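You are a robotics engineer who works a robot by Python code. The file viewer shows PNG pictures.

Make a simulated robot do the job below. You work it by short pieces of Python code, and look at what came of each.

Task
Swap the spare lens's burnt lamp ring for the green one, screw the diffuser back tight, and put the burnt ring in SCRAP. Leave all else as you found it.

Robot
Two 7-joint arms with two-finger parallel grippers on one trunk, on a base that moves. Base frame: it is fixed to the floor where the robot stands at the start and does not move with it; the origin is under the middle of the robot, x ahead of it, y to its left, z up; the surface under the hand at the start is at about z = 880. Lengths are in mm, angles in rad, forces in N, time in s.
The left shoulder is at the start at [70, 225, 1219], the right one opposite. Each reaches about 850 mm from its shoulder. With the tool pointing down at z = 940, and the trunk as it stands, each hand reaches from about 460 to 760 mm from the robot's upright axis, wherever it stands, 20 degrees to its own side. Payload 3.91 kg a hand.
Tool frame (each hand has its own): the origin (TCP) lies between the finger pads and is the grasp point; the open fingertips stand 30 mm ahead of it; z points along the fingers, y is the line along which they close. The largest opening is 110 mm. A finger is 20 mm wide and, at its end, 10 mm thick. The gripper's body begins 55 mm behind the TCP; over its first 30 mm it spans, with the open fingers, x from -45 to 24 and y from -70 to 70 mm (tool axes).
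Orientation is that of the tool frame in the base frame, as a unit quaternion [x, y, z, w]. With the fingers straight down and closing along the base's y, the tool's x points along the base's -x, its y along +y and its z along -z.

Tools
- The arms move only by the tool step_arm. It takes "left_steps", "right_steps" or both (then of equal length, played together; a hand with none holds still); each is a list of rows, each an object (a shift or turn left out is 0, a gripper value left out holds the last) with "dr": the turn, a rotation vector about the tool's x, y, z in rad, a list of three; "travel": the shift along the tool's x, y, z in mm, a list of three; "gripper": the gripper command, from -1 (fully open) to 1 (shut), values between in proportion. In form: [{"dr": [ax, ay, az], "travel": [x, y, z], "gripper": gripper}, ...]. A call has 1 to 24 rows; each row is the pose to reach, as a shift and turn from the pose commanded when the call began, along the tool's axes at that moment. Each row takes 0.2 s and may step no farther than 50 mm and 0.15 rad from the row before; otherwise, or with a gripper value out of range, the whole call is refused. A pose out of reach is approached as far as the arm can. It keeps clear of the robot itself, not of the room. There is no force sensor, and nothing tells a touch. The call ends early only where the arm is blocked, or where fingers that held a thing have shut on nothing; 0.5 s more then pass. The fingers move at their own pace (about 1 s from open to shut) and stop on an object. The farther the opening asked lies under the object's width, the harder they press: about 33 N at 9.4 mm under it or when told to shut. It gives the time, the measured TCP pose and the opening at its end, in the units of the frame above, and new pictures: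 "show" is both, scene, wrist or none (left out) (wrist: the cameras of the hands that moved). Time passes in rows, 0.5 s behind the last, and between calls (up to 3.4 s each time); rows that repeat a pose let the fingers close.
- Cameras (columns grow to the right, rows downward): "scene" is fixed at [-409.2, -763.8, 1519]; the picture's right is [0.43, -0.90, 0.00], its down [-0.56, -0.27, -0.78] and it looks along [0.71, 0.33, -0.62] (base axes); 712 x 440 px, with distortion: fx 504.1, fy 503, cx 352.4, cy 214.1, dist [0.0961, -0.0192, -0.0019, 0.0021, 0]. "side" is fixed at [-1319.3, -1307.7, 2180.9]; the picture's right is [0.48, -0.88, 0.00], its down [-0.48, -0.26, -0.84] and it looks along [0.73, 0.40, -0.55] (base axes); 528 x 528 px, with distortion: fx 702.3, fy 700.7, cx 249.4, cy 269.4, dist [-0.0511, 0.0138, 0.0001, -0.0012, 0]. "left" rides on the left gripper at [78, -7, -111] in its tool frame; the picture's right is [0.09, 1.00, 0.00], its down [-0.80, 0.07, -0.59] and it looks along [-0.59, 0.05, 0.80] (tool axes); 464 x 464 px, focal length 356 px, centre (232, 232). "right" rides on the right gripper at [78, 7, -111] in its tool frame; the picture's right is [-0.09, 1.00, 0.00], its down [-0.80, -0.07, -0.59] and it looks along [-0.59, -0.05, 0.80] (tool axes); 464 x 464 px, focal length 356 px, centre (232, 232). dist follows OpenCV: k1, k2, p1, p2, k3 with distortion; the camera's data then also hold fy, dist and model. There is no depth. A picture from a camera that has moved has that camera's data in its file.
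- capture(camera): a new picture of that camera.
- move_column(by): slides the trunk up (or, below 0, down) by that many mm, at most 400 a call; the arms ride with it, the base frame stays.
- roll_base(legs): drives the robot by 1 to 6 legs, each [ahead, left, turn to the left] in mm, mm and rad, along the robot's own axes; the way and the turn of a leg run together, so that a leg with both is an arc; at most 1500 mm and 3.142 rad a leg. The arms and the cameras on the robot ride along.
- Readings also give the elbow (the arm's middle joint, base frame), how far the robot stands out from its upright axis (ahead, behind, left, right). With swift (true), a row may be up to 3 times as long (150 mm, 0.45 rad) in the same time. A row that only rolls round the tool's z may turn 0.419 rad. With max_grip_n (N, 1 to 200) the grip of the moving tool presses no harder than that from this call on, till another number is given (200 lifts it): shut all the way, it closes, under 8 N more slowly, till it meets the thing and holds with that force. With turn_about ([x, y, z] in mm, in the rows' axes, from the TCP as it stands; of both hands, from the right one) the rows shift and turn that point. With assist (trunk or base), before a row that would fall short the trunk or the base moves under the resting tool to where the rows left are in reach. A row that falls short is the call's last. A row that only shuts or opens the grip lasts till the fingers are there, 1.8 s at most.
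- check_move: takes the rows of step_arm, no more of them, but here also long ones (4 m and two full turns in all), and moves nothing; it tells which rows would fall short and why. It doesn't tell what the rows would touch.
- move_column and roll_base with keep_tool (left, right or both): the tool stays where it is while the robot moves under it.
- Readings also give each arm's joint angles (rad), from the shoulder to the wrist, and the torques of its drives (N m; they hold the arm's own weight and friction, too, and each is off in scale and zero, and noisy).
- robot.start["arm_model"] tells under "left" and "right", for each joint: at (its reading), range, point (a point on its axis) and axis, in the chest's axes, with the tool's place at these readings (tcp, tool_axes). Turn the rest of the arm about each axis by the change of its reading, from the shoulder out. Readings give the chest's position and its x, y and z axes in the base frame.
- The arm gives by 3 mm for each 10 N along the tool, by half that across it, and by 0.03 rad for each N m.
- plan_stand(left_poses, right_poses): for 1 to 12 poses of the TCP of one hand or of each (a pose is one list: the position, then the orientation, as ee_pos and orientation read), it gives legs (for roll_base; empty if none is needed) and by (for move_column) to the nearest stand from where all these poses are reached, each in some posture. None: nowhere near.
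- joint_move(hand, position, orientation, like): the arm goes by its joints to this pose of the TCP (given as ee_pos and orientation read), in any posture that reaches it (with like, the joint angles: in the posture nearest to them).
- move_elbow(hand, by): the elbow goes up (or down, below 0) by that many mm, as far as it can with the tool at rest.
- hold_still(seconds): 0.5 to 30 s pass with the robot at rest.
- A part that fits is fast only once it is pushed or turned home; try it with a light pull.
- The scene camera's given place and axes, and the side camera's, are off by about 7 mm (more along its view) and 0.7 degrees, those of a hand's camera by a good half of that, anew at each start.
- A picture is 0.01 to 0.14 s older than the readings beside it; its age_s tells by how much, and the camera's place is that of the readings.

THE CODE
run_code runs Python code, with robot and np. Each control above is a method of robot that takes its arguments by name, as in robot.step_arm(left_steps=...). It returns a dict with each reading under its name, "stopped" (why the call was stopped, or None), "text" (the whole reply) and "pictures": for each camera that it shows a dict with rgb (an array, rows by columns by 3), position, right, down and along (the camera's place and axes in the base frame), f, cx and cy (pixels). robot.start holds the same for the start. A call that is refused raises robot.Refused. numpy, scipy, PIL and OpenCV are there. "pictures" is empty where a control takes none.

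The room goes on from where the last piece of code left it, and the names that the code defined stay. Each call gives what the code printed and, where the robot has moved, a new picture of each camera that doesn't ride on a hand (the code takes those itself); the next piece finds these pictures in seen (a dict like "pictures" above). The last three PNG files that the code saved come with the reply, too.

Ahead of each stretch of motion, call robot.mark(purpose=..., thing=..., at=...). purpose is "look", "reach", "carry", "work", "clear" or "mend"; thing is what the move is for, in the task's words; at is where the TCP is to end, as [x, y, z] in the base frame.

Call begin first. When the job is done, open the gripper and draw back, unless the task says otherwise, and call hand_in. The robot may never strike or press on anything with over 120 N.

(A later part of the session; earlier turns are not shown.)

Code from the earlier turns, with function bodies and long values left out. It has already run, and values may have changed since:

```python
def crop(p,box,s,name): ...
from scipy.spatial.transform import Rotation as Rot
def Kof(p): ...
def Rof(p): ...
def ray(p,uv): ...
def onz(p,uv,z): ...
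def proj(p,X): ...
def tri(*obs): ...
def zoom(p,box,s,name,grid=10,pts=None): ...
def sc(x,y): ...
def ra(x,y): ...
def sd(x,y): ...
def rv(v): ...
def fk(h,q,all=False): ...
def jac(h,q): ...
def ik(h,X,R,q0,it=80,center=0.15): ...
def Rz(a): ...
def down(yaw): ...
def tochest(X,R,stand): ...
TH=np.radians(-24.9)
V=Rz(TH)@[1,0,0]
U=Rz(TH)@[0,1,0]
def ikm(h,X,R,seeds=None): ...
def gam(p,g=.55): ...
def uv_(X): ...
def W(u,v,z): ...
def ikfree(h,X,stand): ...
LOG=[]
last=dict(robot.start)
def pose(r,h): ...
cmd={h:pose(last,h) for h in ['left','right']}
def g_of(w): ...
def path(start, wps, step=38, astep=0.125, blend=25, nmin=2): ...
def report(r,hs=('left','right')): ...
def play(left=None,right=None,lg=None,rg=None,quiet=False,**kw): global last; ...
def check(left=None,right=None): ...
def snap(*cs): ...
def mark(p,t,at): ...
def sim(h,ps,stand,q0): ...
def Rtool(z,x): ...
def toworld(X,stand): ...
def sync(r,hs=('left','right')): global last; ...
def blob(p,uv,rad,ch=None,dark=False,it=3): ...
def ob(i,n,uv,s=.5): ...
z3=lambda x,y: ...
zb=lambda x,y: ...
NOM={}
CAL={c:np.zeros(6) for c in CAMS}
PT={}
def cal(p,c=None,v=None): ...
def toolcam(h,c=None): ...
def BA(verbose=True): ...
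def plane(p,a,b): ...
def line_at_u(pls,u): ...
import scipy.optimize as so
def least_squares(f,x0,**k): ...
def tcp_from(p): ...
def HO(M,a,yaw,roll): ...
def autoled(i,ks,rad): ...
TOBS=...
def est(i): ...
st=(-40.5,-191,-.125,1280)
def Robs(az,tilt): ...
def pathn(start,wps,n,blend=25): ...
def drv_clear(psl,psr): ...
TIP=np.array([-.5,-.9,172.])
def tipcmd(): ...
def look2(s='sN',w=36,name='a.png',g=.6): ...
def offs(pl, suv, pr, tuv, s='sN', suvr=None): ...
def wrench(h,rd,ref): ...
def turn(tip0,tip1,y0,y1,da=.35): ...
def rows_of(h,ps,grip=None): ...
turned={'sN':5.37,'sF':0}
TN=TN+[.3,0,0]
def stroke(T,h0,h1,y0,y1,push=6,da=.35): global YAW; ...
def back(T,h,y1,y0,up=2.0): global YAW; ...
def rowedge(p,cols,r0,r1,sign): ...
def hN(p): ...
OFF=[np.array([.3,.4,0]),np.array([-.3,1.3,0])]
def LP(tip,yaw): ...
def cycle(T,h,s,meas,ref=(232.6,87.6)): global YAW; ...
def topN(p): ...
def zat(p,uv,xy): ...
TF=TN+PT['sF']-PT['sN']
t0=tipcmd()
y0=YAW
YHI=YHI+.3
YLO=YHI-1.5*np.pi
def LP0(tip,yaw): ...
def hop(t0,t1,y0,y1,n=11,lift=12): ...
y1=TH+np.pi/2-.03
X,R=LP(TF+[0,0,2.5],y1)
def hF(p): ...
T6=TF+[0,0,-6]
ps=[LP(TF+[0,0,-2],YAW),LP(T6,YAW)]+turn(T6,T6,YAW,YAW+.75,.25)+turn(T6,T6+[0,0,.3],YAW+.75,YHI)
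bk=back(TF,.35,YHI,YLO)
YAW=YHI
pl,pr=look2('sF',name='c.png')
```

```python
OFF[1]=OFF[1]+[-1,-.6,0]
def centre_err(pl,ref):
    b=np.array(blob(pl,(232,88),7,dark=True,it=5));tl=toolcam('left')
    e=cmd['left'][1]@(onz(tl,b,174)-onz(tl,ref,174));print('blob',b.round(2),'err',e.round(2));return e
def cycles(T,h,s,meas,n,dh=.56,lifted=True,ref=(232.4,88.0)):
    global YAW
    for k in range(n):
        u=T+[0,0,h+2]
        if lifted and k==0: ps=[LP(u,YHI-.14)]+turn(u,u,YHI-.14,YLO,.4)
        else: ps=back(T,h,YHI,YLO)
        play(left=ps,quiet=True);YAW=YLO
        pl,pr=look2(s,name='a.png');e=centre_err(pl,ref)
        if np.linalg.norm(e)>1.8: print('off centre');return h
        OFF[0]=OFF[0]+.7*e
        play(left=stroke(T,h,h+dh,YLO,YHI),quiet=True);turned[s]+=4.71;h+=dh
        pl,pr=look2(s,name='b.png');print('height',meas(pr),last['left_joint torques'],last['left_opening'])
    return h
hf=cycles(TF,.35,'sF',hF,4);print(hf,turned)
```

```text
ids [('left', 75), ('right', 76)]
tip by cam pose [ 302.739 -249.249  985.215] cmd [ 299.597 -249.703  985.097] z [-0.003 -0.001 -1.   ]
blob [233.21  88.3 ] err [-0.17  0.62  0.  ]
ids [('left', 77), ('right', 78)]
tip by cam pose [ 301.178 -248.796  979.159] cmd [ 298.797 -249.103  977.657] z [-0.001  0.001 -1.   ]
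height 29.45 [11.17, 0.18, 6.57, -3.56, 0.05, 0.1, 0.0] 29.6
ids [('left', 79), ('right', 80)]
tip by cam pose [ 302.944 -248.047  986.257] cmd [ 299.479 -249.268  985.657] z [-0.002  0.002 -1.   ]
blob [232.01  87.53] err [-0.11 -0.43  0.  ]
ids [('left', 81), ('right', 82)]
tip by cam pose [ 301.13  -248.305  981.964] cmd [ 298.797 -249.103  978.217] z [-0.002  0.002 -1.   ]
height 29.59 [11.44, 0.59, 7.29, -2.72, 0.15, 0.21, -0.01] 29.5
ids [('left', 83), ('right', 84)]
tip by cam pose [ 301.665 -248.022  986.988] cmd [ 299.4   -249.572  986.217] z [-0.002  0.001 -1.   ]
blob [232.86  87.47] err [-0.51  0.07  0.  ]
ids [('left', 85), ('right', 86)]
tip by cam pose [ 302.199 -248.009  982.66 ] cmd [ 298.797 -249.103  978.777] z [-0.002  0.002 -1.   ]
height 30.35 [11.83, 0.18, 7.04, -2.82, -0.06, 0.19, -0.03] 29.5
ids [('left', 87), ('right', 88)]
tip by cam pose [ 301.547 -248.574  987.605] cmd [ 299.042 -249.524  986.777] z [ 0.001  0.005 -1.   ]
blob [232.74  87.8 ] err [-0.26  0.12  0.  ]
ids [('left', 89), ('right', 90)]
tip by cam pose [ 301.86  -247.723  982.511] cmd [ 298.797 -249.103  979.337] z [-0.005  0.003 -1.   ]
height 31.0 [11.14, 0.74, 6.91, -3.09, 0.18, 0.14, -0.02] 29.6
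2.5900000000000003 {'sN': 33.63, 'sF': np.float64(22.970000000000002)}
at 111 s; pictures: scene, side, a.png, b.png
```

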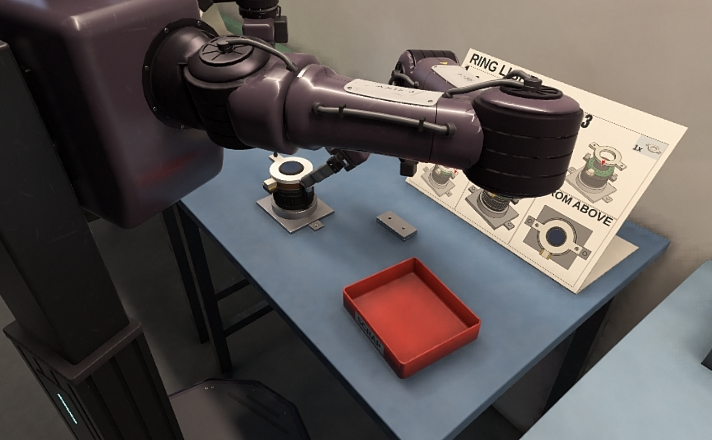

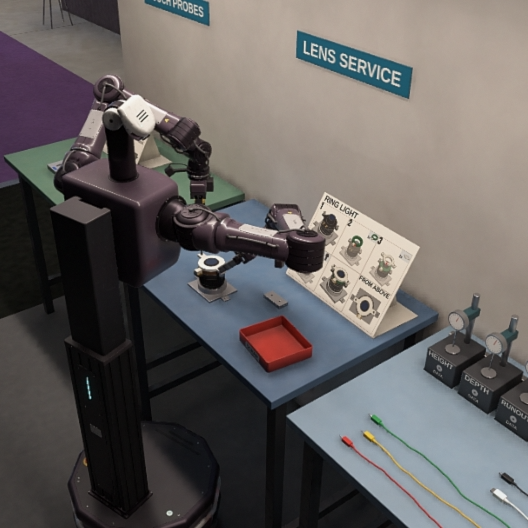

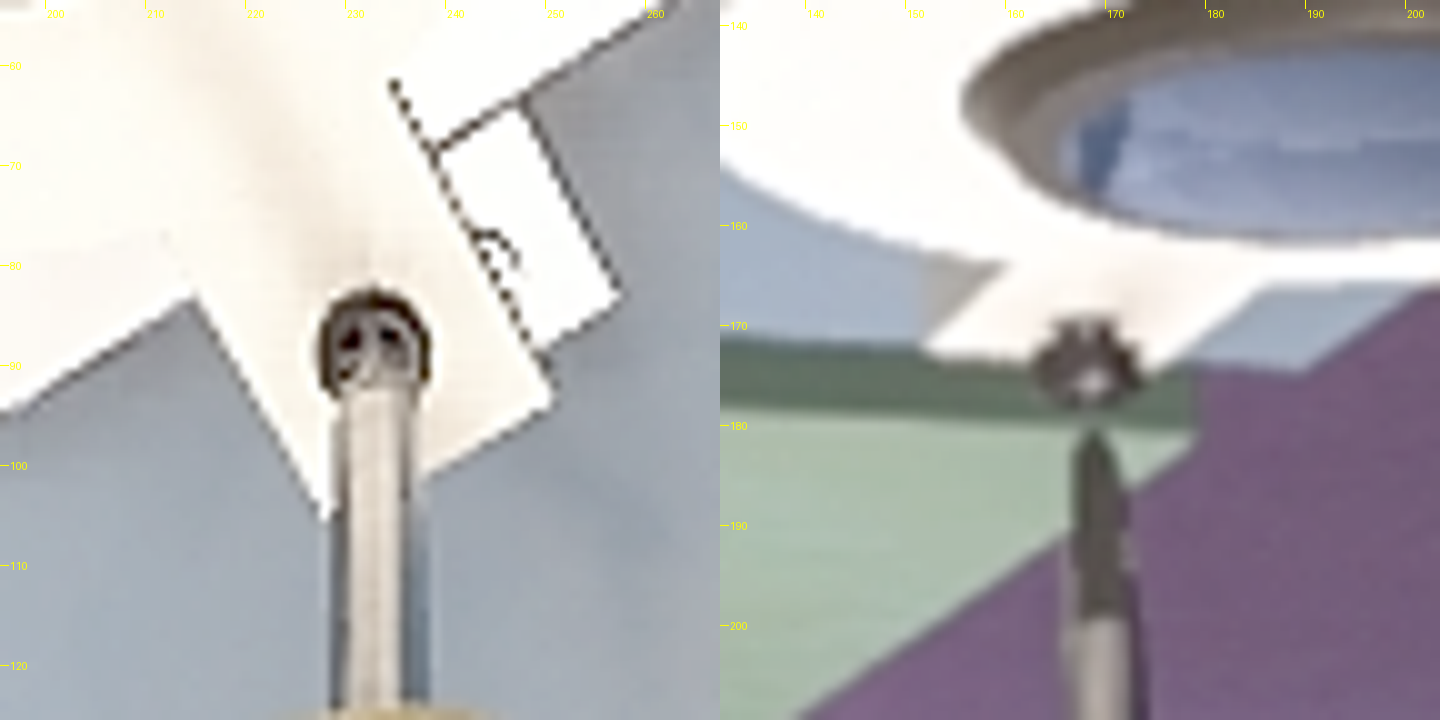

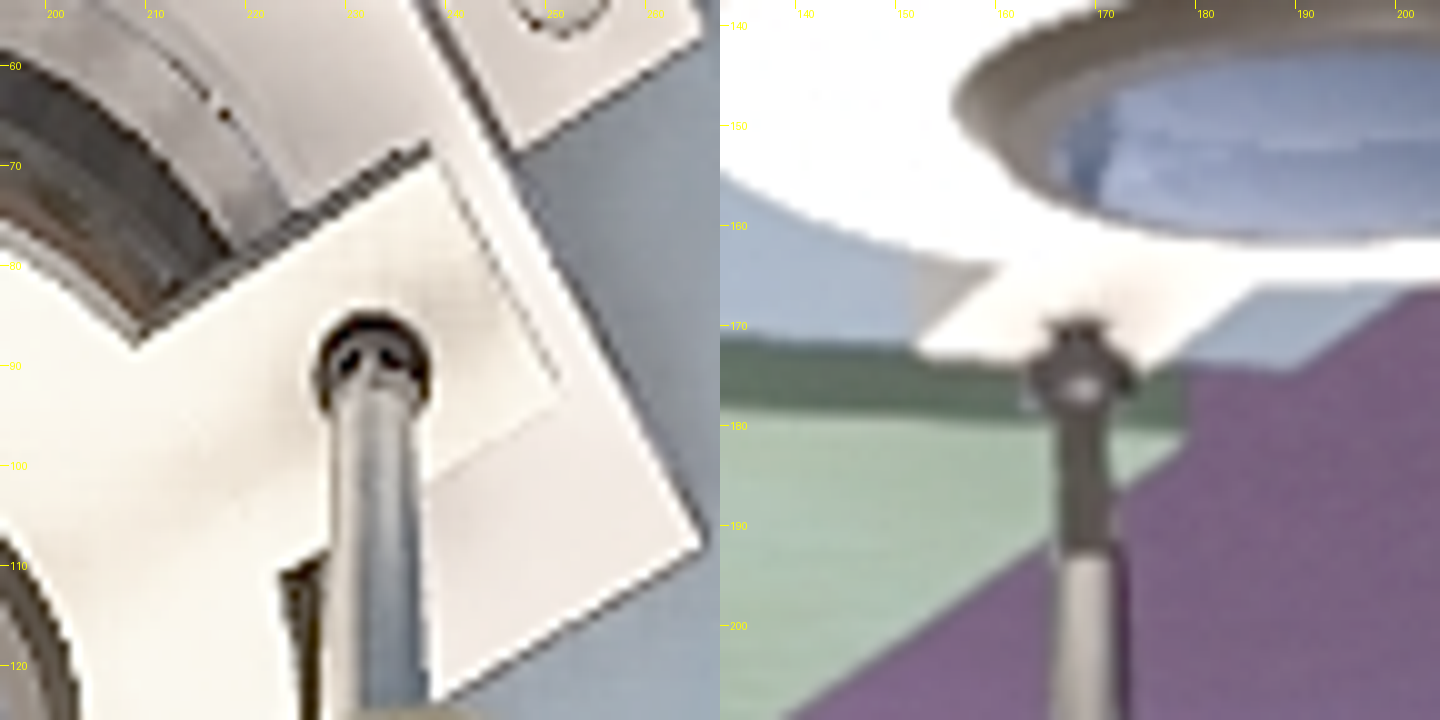

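```python
play(left=back(TF,hf,YHI,YLO),quiet=True)
pl,pr=look2('sF',name='a.png');e=centre_err(pl,(232.4,88.0))
if np.linalg.norm(e)<1.8:
    OFF[0]=OFF[0]+.7*e
    play(left=stroke(TF,hf,3.1,YLO,YHI+.2));turned['sF']+=4.91
    pl,pr=look2('sF',name='b.png');print('height',hF(pr),last['left_joint torques'],last['left_opening'])
    zoom(gam(pr,.6),(145,75,290,200),8,'c.png')
```

```text
ids [('left', 91), ('right', 92)]
tip by cam pose [ 301.11  -250.743  988.454] cmd [ 298.857 -249.437  987.337] z [-0.002 -0.    -1.   ]
blob [232.68  89.18] err [0.58 0.66 0.  ]
left [ 301.4 -246.  1154.3] dev [2.3 2.1 2.5] [ 0.     0.    -0.004] open 29.5 q [ 2.27  0.25 -1.75  2.02 -1.26  0.6   2.65]
  t 118.4 stopped None chest [-37.3, -195.2, 1280.5]
ids [('left', 93), ('right', 94)]
tip by cam pose [ 300.363 -247.109  982.996] cmd [ 298.797 -249.103  979.847] z [-0.002  0.002 -1.   ]
height 31.65 [11.36, 0.53, 7.1, -3.11, 0.13, -0.02, -0.01] 29.5
at 118 s; pictures: scene, side, a.png, b.png, c.png
```

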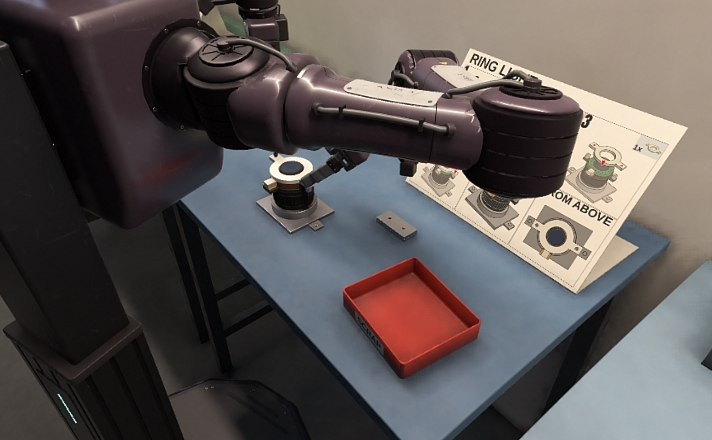

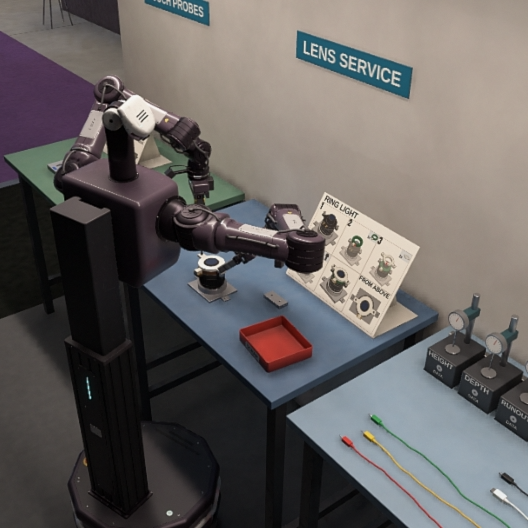

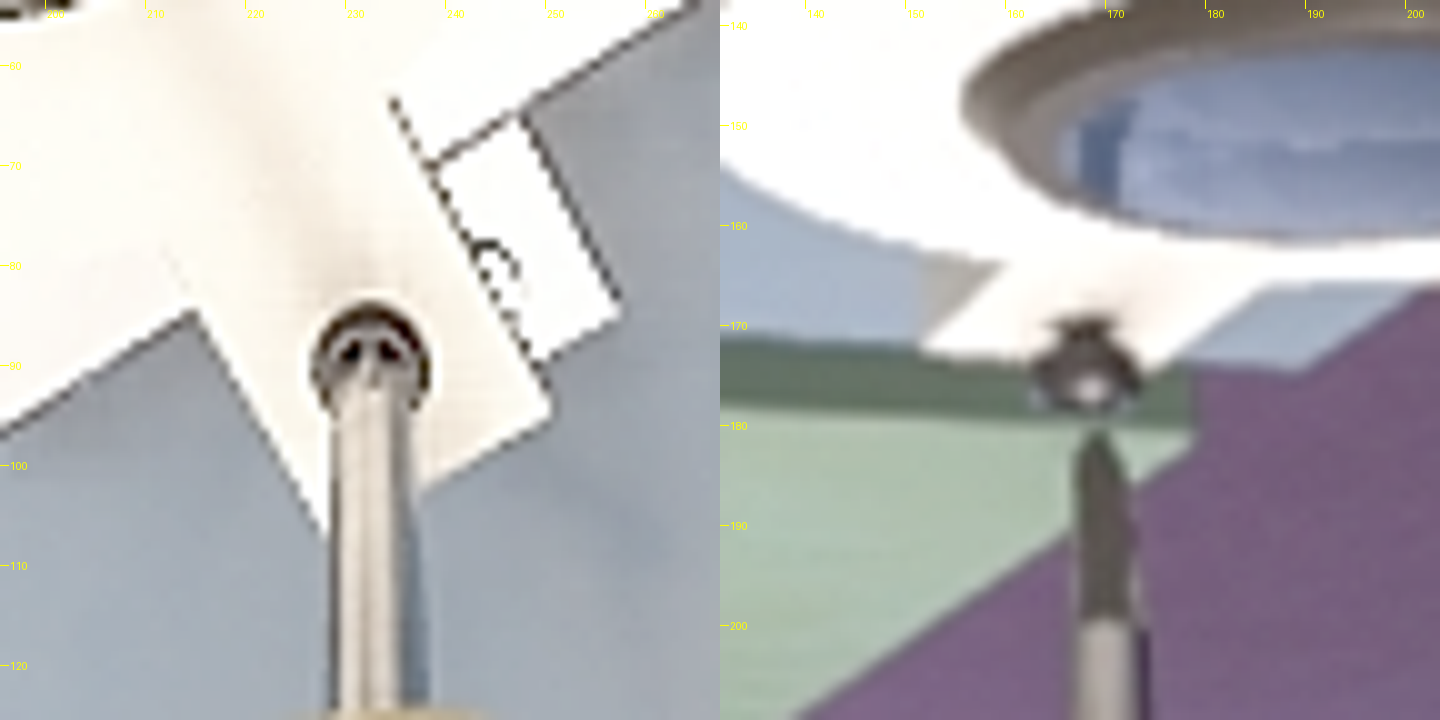

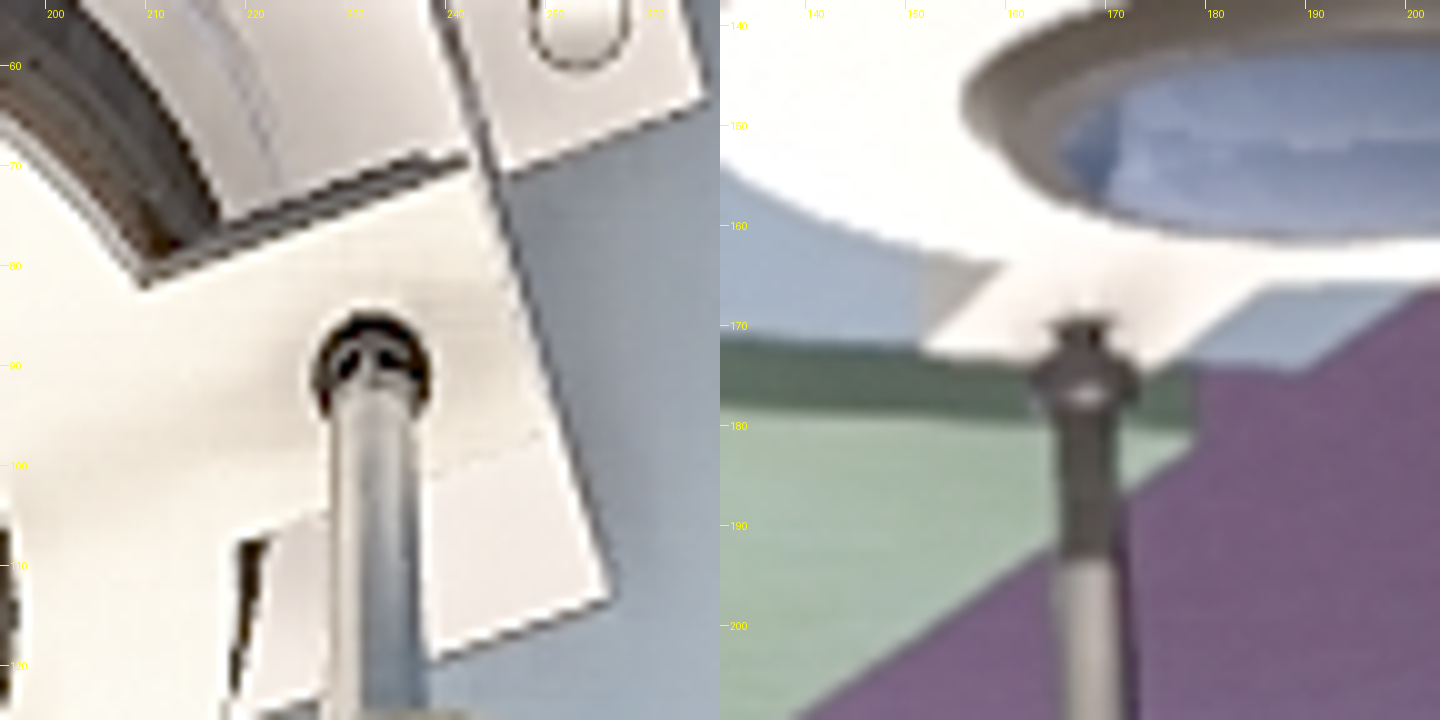

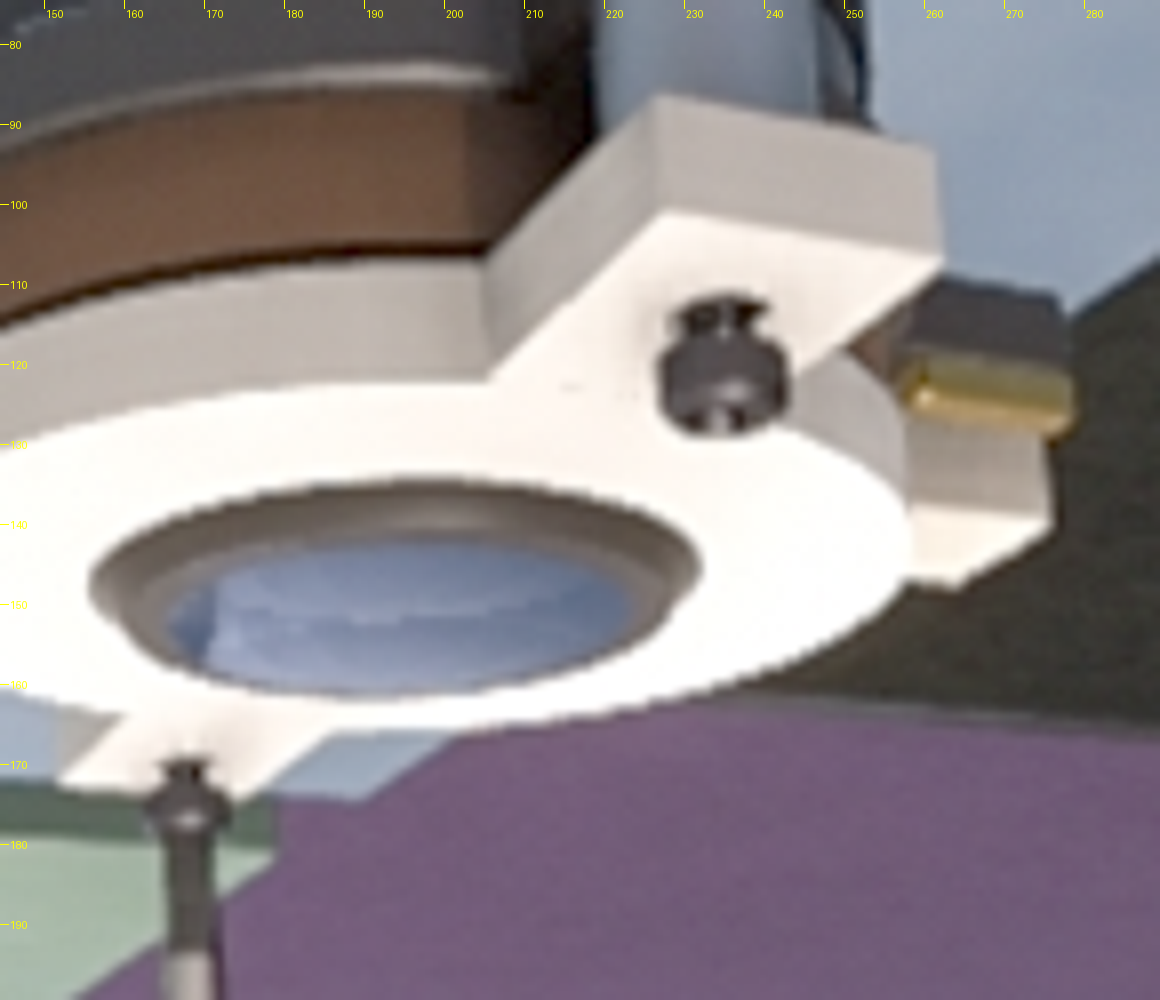

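```python
y=YAW;bk=back(TF,3.1,y,YLO);play(left=bk[:2],quiet=True);YAW=y
pl,pr=look2('sF',name='a.png')
im=np.concatenate([gam(LOG[i],.8)[158:186,148:188] for i in (88,90,92,94,96)],1);zoom(im,(0,0,200,28),9,'b.png',grid=0)
```

```text
ids [('left', 95), ('right', 96)]
tip by cam pose [ 300.112 -247.773  988.614] cmd [ 298.797 -249.103  987.847] z [-0.001 -0.001 -1.   ]
at 119 s; pictures: scene, side, a.png, b.png
```

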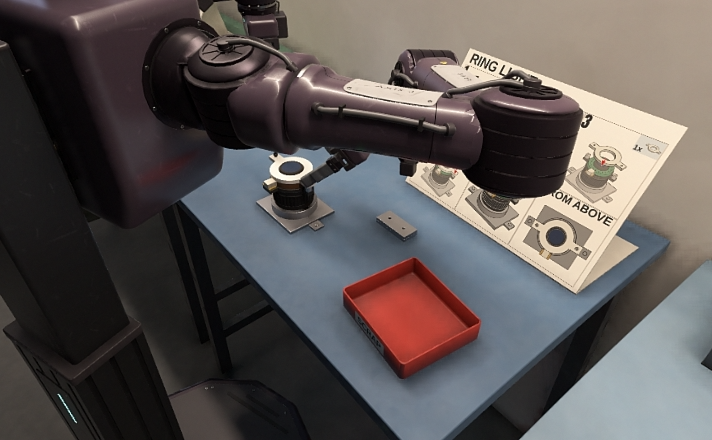

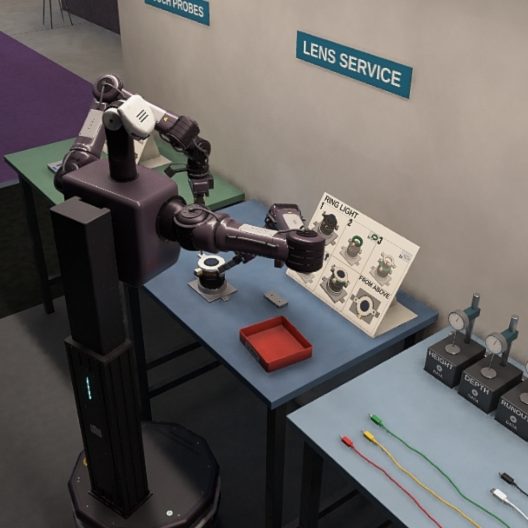

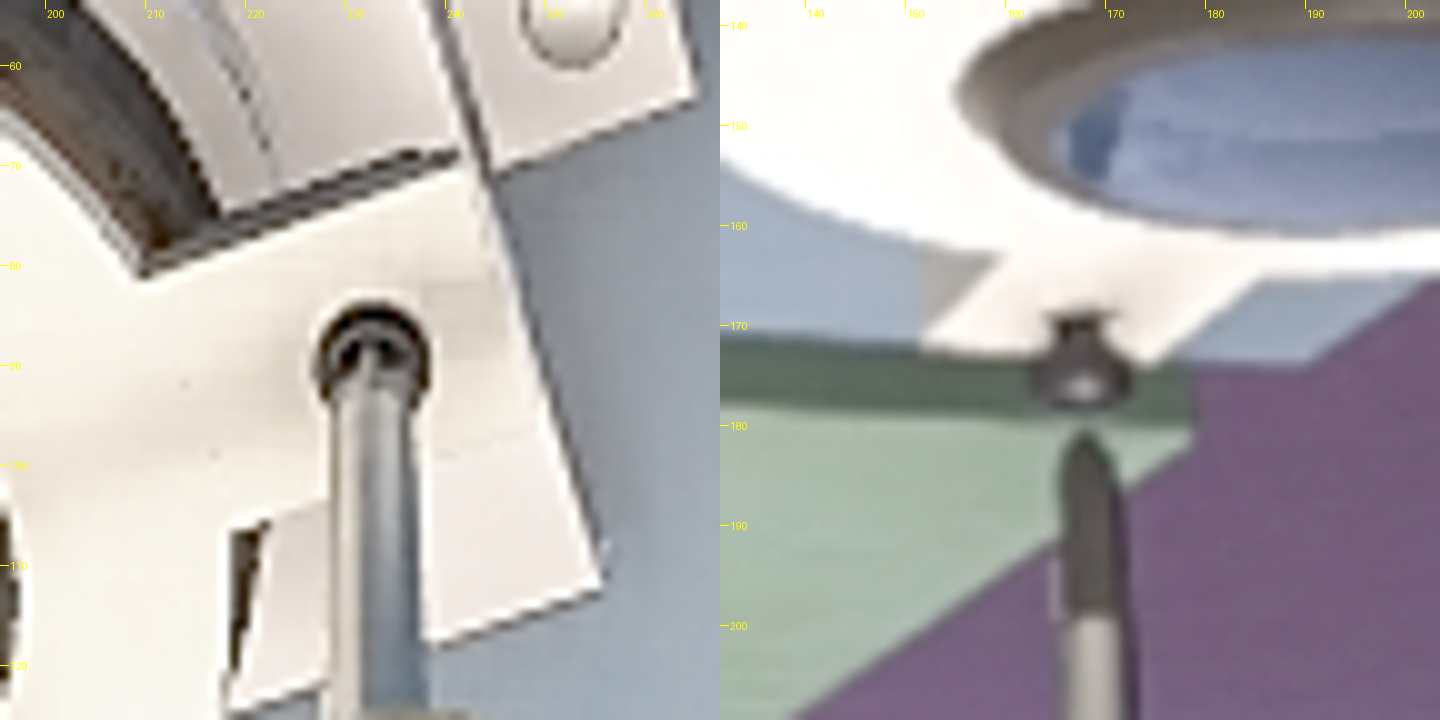

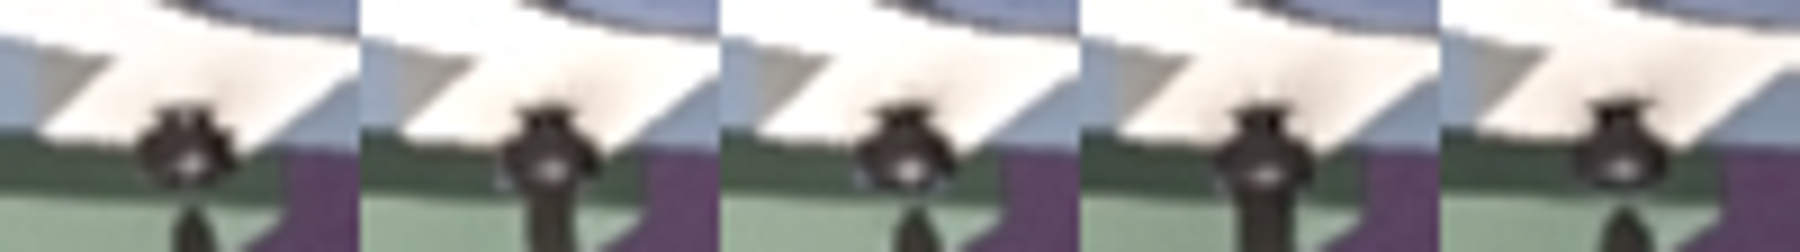

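```python
C=(PT['sN']+PT['sF'])/2;C[2]=0;print(C)
def circ(c,r,z,n=72):
    a=np.linspace(0,2*np.pi,n,endpoint=False);return np.c_[c[0]+r*np.cos(a),c[1]+r*np.sin(a),np.full(n,z)]
def oncyl(p,uv,c,r):
    o,v=ray(p,uv);a=v[:2]@v[:2];d=o[:2]-c[:2];b=d@v[:2];t=(-b-np.sqrt(b*b-a*(d@d-r*r)))/a;return o+t*v
def silr(p,uv,c):
    o,v=ray(p,uv);w=v[:2]/np.linalg.norm(v[:2]);d=c[:2]-o[:2];return abs(d[0]*w[1]-d[1]*w[0])
c=cal(21)
print('r diff',silr(c,z3(385,435),C),silr(c,z3(777,410),C),'ring',silr(c,z3(388,355),C),'flange',silr(c,z3(373,318),C),'barrel',silr(c,(156.3,147.5),C),silr(c,(233.3,145),C))
print('diff bottom',oncyl(c,(195,107),C,42.4),'top',oncyl(c,(195,122),C,42.4),'ring top',oncyl(c,(195,105),C,40),'ring bottom',oncyl(c,(195,85.5),C,40))
print('barrel top',oncyl(c,(197,140),C,24.3))
print('tab',tri((c,(276.7,138.8)),(cal(20),z3(953,30))))
c4=cal(4);G=np.mean([PT[f'led{k}'] for k in range(18)],0);print('G',G,uv_(G))
tb=[onz(c4,z3(*a),G[2]) for a in [(956,309),(926,364),(994,394),(1023,339)]];m=np.mean(tb,0)-G;print(np.degrees(np.arctan2(m[1],m[0])),np.linalg.norm(tb[0]-tb[1]),np.linalg.norm((tb[0]+tb[1])/2-G))
print([np.linalg.norm(onz(c4,z3(*a),G[2]-.3)-G) for a in [(1307,385),(984,430),(1170,262),(1160,328),(1044,425),(1239,400)]])
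zoom(gam(LOG[21]),(110,50,300,185),7,'a.png');zoom(LOG[20],(270,0,370,70),12,'b.png')
```

```text
[ 278.183 -297.823    0.   ]
r diff 42.06753077202232 41.631576831090676 ring 40.746688445563116 flange 43.42132849044253 barrel 24.745182150786967 24.98750771505964
diff bottom [ 275.593 -340.144  971.916] top [ 276.086 -340.171  980.218] ring top [ 275.582 -337.739  969.694] ring bottom [ 274.926 -337.69   958.642]
barrel top [ 276.046 -322.029  983.644]
tab (array([ 220.431, -279.617,  970.46 ]), [0.11364849055432619, 0.11364849055426075])
G [ 569.718 -287.684  892.796] [-21.071 637.885 892.796]
-54.786658894481256 15.661797185886389 59.50677647926185
[np.float64(40.662578601143686), np.float64(40.80683731159291), np.float64(41.35016537904141), np.float64(25.245618136756082), np.float64(25.006122957922337), np.float64(24.45150775029555)]
at 119 s; pictures: a.png, b.png
```

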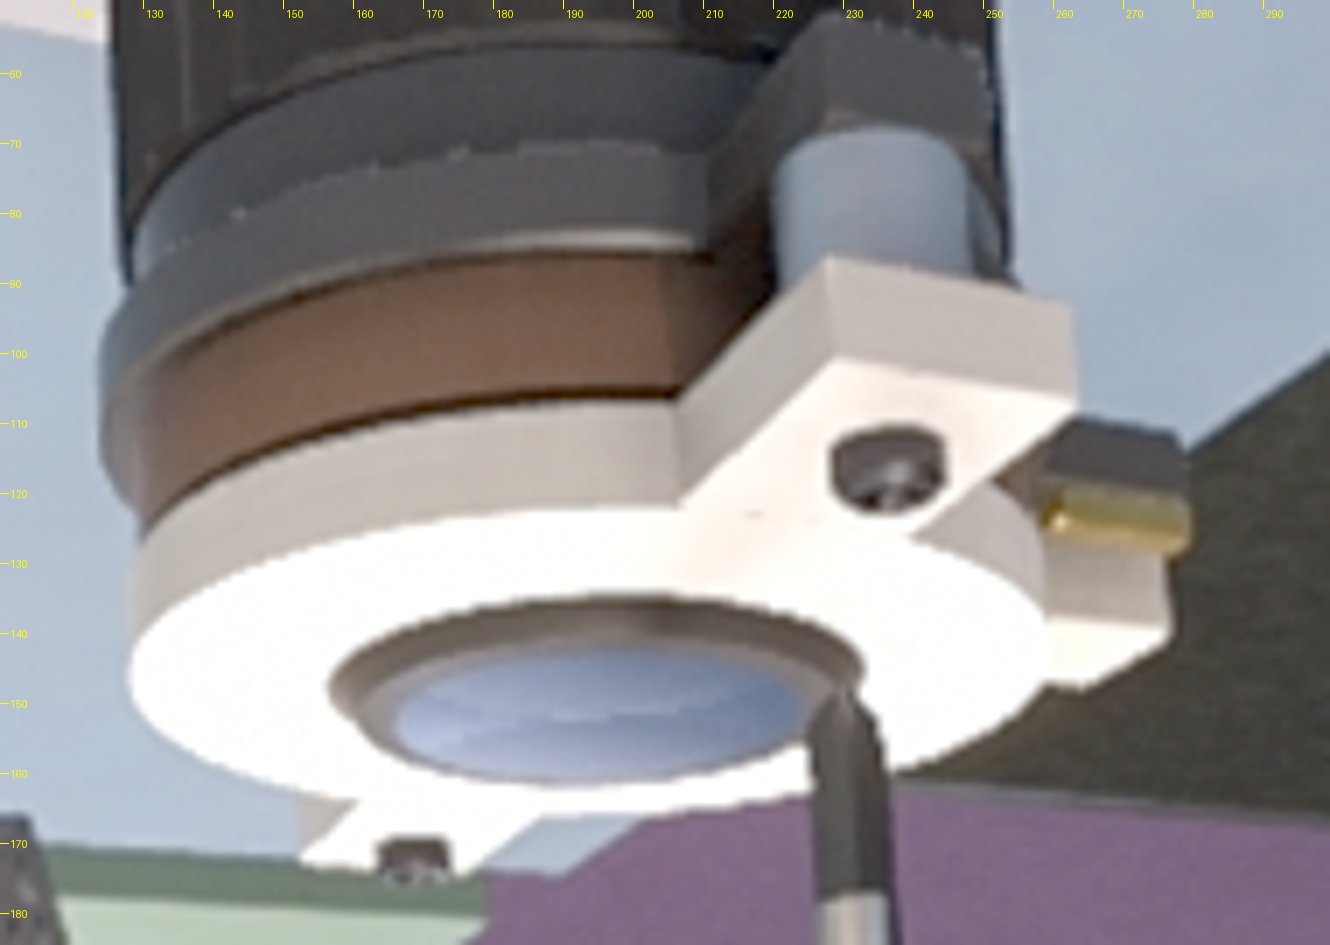

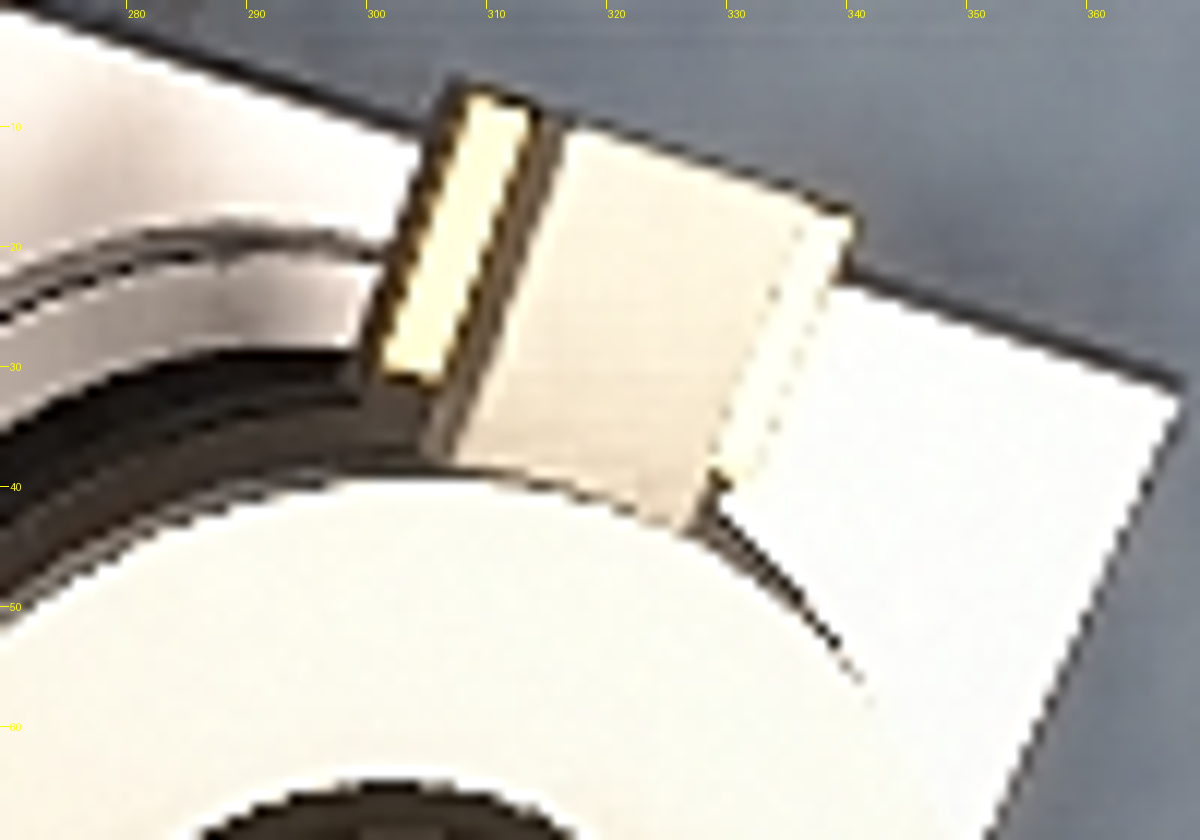

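```python
OFFF=[o.copy() for o in OFF];YF=(YLO,YHI);YAWF_END=YAW
YG=TH+np.pi/2+np.pi/4
Rpark=rv(-V*.38)@down(5.55);print(uv_(Rpark[:,2]))
tp=W(-5,365,1015);Lpark=(tp-Rpark@TIP,Rpark)
psl=pathn(cmd['left'],[(cmd['left'][0]+[0,0,18]+8*U,None),Lpark],7,blend=12)
psr=pathn(cmd['right'],[(C+[0,-8,1046],down(YG)),(C+[0,0,1021],down(YG))],12,blend=14)
drv_clear(psl,psr);check(left=psl+[psl[-1]]*5,right=psr)
q=sim('right',psr,st,last['right_joint angles']);sim('left',psl,st,last['left_joint angles'])
PK=W(-150,535,0)
seq=path(psr[-1],[(PK+[0,0,1030],None),(PK+[0,0,912],None)]);sim('right',seq,st,q)
TR=np.array([118,-600,925.])
seq=path(psr[-1],[(TR+[0,0,105],down(2.5)),(TR,None)]);q2=sim('right',seq,st,q)
YGG=YG+np.radians(-54.8)-(TH+np.pi)+2*np.pi;print(YGG)
seq2=path(seq[-1],[(TR+[0,0,60],None),(G+[0,0,90],down(YGG)),(G+[0,0,20],None)]);sim('right',seq2,st,q2)
check(right=psr[::3]+[psr[-1]]+seq[::3]+[seq[-1]]+seq2[::3]+[seq2[-1]])
```

```text
[-0.371 -0.    -0.929]
[array([-236.,  -59.,  -38.]), array([-157.,  -58.,   39.]), array([-70., -57., 122.])]
[array([-245.,  -76.,  -49.]), array([-169.,  -70.,   30.]), array([-86., -64., 117.])]
[array([-253.,  -94.,  -56.]), array([-179.,  -83.,   24.]), array([-99., -71., 113.])]
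[array([-261., -113.,  -66.]), array([-190.,  -97.,   16.]), array([-112.,  -79.,  106.])]
[array([-267., -133.,  -78.]), array([-199., -111.,    6.]), array([-125.,  -88.,   98.])]
[array([-273., -153.,  -91.]), array([-208., -126.,   -6.]), array([-138.,  -97.,   86.])]
[array([-264., -162., -112.]), array([-205., -133.,  -24.]), array([-141., -102.,   72.])]
[array([-243., -163., -136.]), array([-192., -133.,  -43.]), array([-137., -102.,   59.])]
[array([-220., -162., -158.]), array([-178., -133.,  -60.]), array([-132., -101.,   46.])]
[array([-195., -161., -177.]), array([-162., -132.,  -76.]), array([-126., -100.,   34.])]
[array([-179., -158., -198.]), array([-150., -129.,  -96.]), array([-118.,  -98.,   16.])]
[array([-175., -157., -209.]), array([-146., -128., -107.]), array([-115.,  -97.,    5.])]
every row is in reach
right worst 0.0 end 0.0 [ 2.04  0.42 -2.01  2.24 -1.12  0.2   1.3 ]
left worst 0.0 end 0.0 [ 2.41  0.93 -2.06  2.13 -1.15  0.75  2.27]
right worst 0.0 end 0.0 [ 1.77  0.38 -2.21  1.64 -0.99  0.15  0.77]
right worst 130.6 end 0.0 [ 0.94  1.95 -1.53  2.41 -1.03 -0.24 -0.65]
4.541346713689245
right worst 40.5 end 0.0 [ 1.56 -0.22 -2.36  0.58 -1.06  0.63 -2.12]
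right hand would fall short: row 4, 5, 6, 7, 8, 9, 10, 11, 12, 13, 14 (row 4: the arm would meet the other arm; short by 11.0 mm and 0.105 rad; another posture of the arm reaches the last pose; with assist the robot looks for a place from which the rows are in reach)
at 119 s; pictures: scene, side
```

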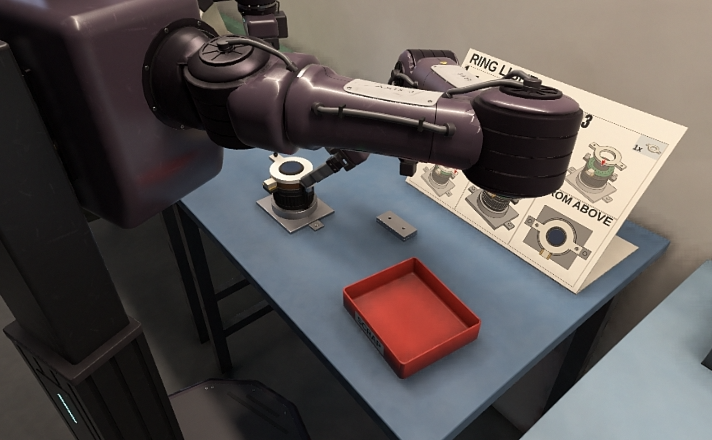

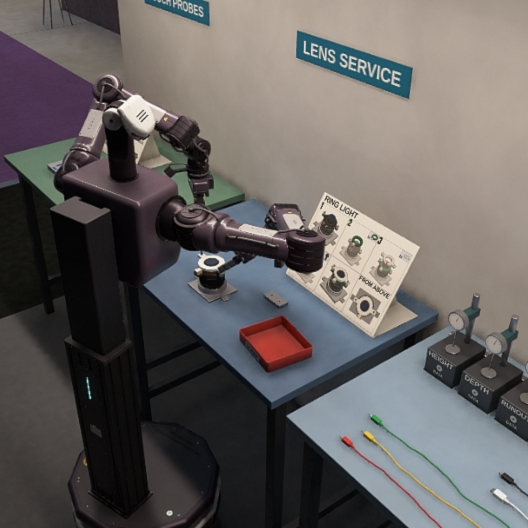

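```python
mark('reach','diffuser',C+[0,0,1003])
play(left=psl,right=psr,rg=100)
pl,pr,ps_=snap('left','right','scene')
zoom(pl,(0,0,464,300),3,'b.png',grid=20);zoom(pr,(0,0,464,300),3,'c.png',grid=20)
```

```text
left [ 358.6 -100.1 1174.2] dev [ 2.6 -0.7 -0.2] [0.002 0.003 0.003] open 29.5 q [ 2.35  0.96 -1.98  2.13 -1.21  0.74  2.26]
right [ 278.9 -297.4 1021.5] dev [0.7 0.4 0.5] [-0.003 -0.     0.002] open 99.9 q [ 1.98  0.43 -1.94  2.24 -1.2   0.18  1.3 ]
  t 122.7 stopped None chest [-36.5, -192.0, 1280.2]
ids [('left', 97), ('right', 98), ('scene', 99)]
at 123 s; pictures: scene, side, b.png, c.png
```

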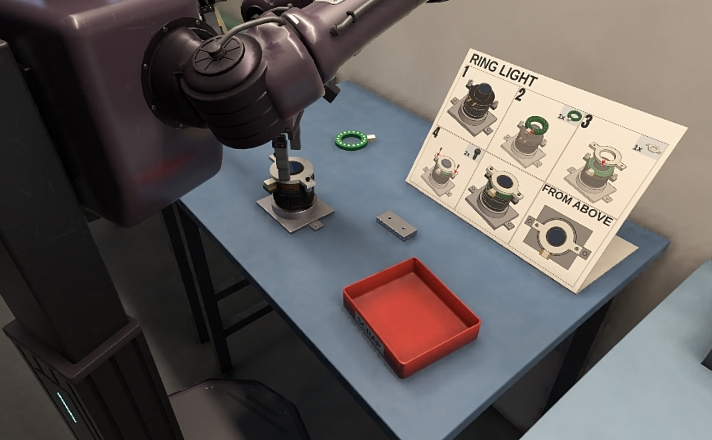

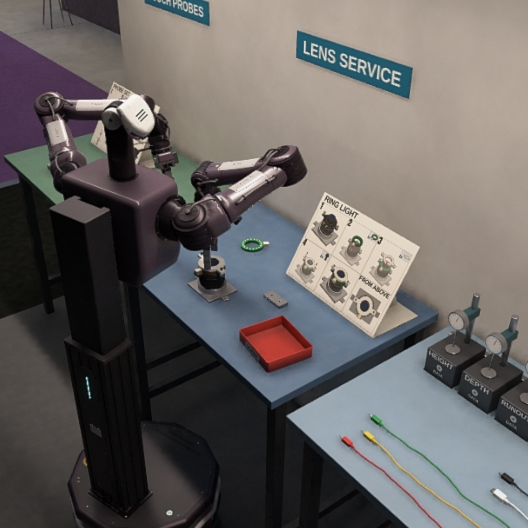

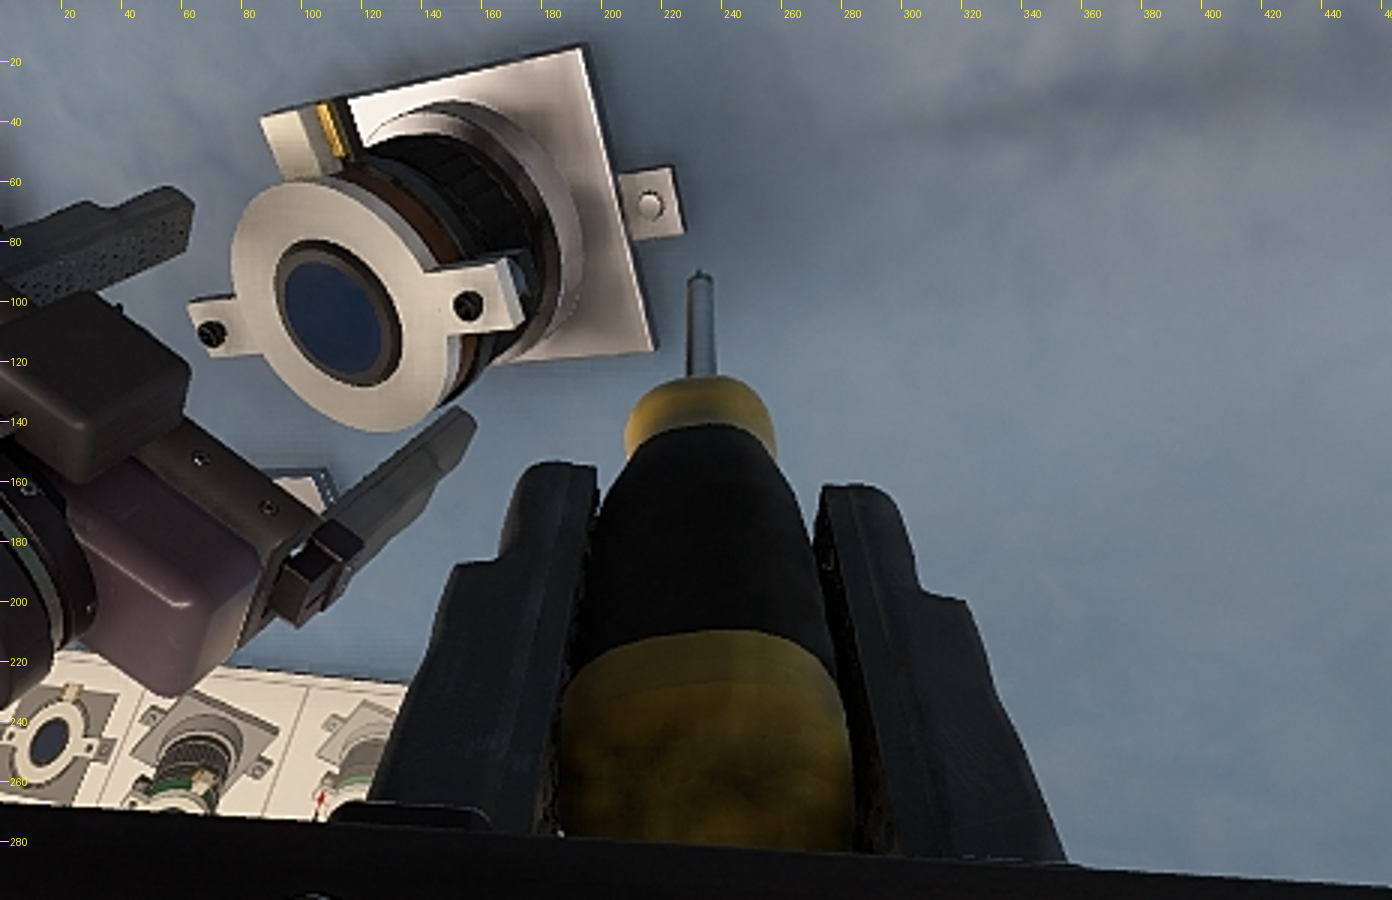

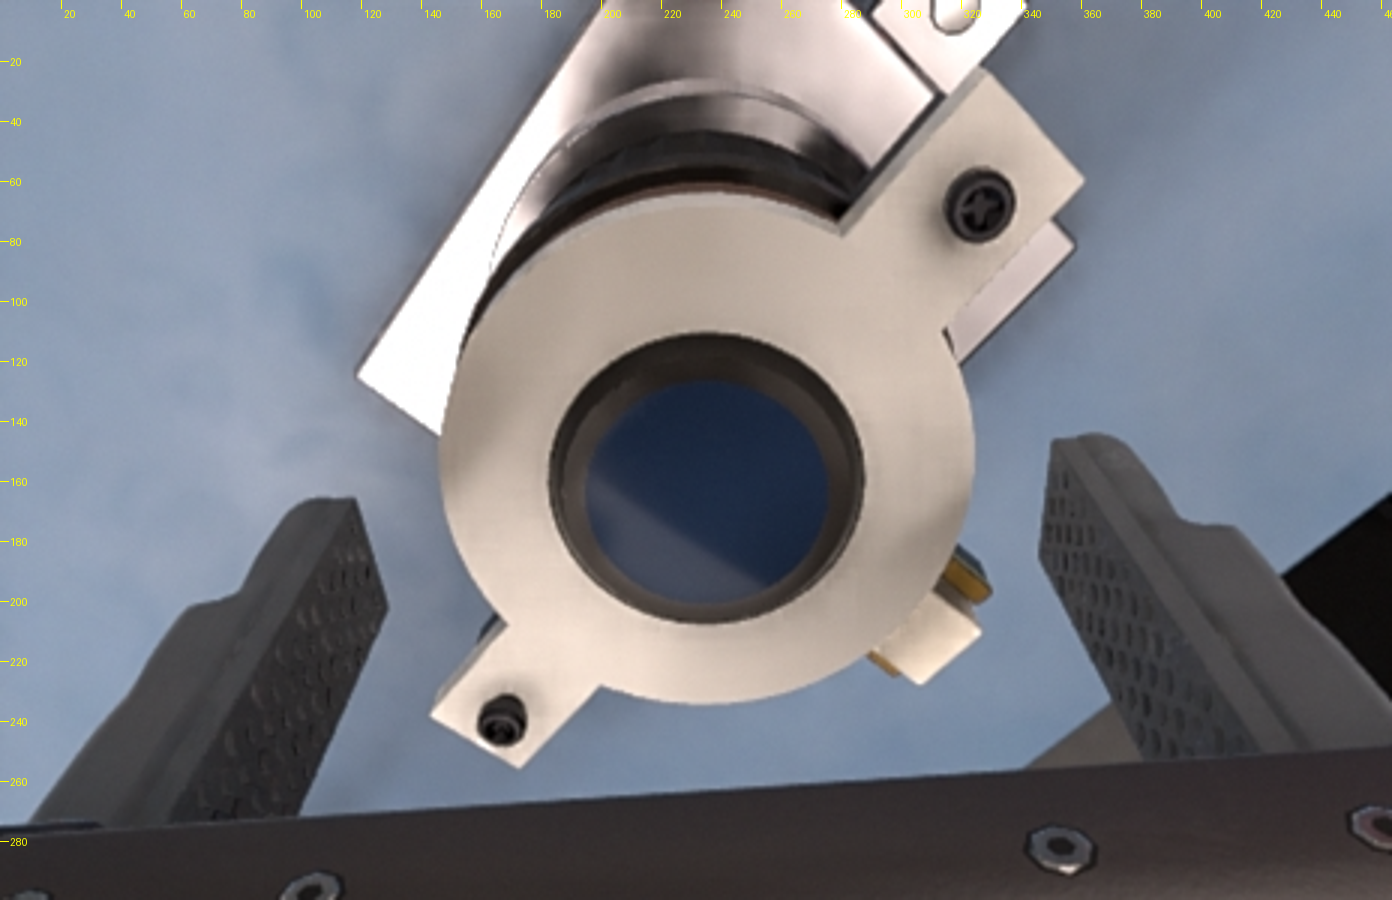

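```python
def pnp(i,pairs,h='right',w=(1.5,.003)):
    # true TCP pose from picture points of known world points, with the reported pose as a prior
    X0,Rr=tcp_from(i);tc=toolcam(h);Pw=np.array([p for p,_ in pairs]);uv=np.array([u for _,u in pairs])
    def f(x):
        R=rv(x[3:]/1000)@Rr;return np.r_[((proj(tc,(Pw-X0-x[:3])@R)-uv)/.5).ravel(),x[:3]/w[0],x[3:]/1000/w[1]]
    s=so.least_squares(f,np.zeros(6));X,R=X0+s.x[:3],rv(s.x[3:]/1000)@Rr
    c=LOG[i]['cmd'][h];print('pnp rms',np.sqrt(np.mean(s.fun[:-6]**2))*.5,'TCP',X,'true-cmd',X-c[0],Rot.from_matrix(R@c[1].T).as_rotvec());return X,R
o98={'eNob':(983,68),'eNof':(1085,180),'eNib':(841,238),'eNif':(942,331),'eFib':(511,627),'eFob':(429,715),'eFof':(520,769),'eFif':(601,685),'plateFB':(356,375),'plateNF':(1076,246)}
X,R=pnp(98,[(PT[n],z3(*a)) for n,a in o98.items() if n in PT])
for n,a in o98.items(): ob(98,n,z3(*a),.5)
ob(0,'plateNF',sc(304,853),.5)
for n,a in {'plateFF':(581,47),'plateFB':(654,350),'eNof':(188,302),'eNob':(209,357),'eFof':(498,262),'eFob':(515,329),'eFif':(423,273),'eFib':(446,335)}.items(): ob(97,n,z3(*a),.6)
TOBS+=[('right',1,-50,z3(355,497)),('right',-1,-50,z3(389,608)),('right',1,50,z3(1051,439)),('right',-1,50,z3(1038,557))]
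BA(False);print({c:CAL[c] for c in NOM});C=(PT['sN']+PT['sF'])/2;C[2]=0;print(C,PT['eNob'],PT['led0'],PT['plateFB'])
X,R=pnp(98,[(PT[n],z3(*a)) for n,a in o98.items() if n in PT])
Cd=np.mean([PT[n] for n in PT if n[:2] in('eN','eF')],0);print(Cd,'in tool',R.T@(Cd-X))
```

```text
pnp rms 0.5745745833323193 TCP [ 278.973 -297.29  1022.225] true-cmd [0.79  0.533 1.225] [-0.004  0.005 -0.005]
rms 0.5763860440732602 ft [ 9.601 30.024  0.838]
{'left': array([-0.446,  2.605,  8.331,  0.004, -0.004,  0.003]), 'right': array([-0.527,  5.194, -0.949,  0.001, -0.002,  0.   ])}
[ 277.537 -298.737    0.   ] [ 258.538 -363.654  980.141] [ 584.063 -318.263  892.612] [ 352.829 -263.842  887.509]
pnp rms 0.31457655851876487 TCP [ 277.923 -297.736 1021.207] true-cmd [-0.26   0.087  0.207] [-0.003  0.002 -0.003]
[ 277.605 -298.699  980.257] in tool [ 0.698  0.522 40.953]
at 123 s; pictures: none, as the robot has not moved
```

```python
X0,Rg=cmd['right'];XD=X0+Rg@[.7,.5,17.8]
ps=path(cmd['right'],[(XD,Rg)],nmin=3)
play(right=ps+[ps[-1]],rg=[100]*len(ps)+[0],max_grip_n=16)
pl,pr=snap('left','right');IDD=pr['id']
zoom(pl,(20,0,250,170),5,'b.png',grid=20);zoom(pr,(0,0,464,300),3,'c.png',grid=20)
print(last['right_joint torques'])
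```

```text
right [ 278.3 -297.9 1002.3] dev [ 0.3  0.8 -0.9] [-0.005  0.003  0.   ] open 80.1 q [ 1.94  0.42 -1.97  2.22 -1.18  0.12  1.28]
  t 125.0 stopped None chest [-36.9, -191.9, 1280.3]
ids [('left', 100), ('right', 101)]
[11.18, 0.47, 5.63, -2.35, 0.25, -0.18, 0.01]
at 125 s; pictures: scene, side, b.png, c.png
```

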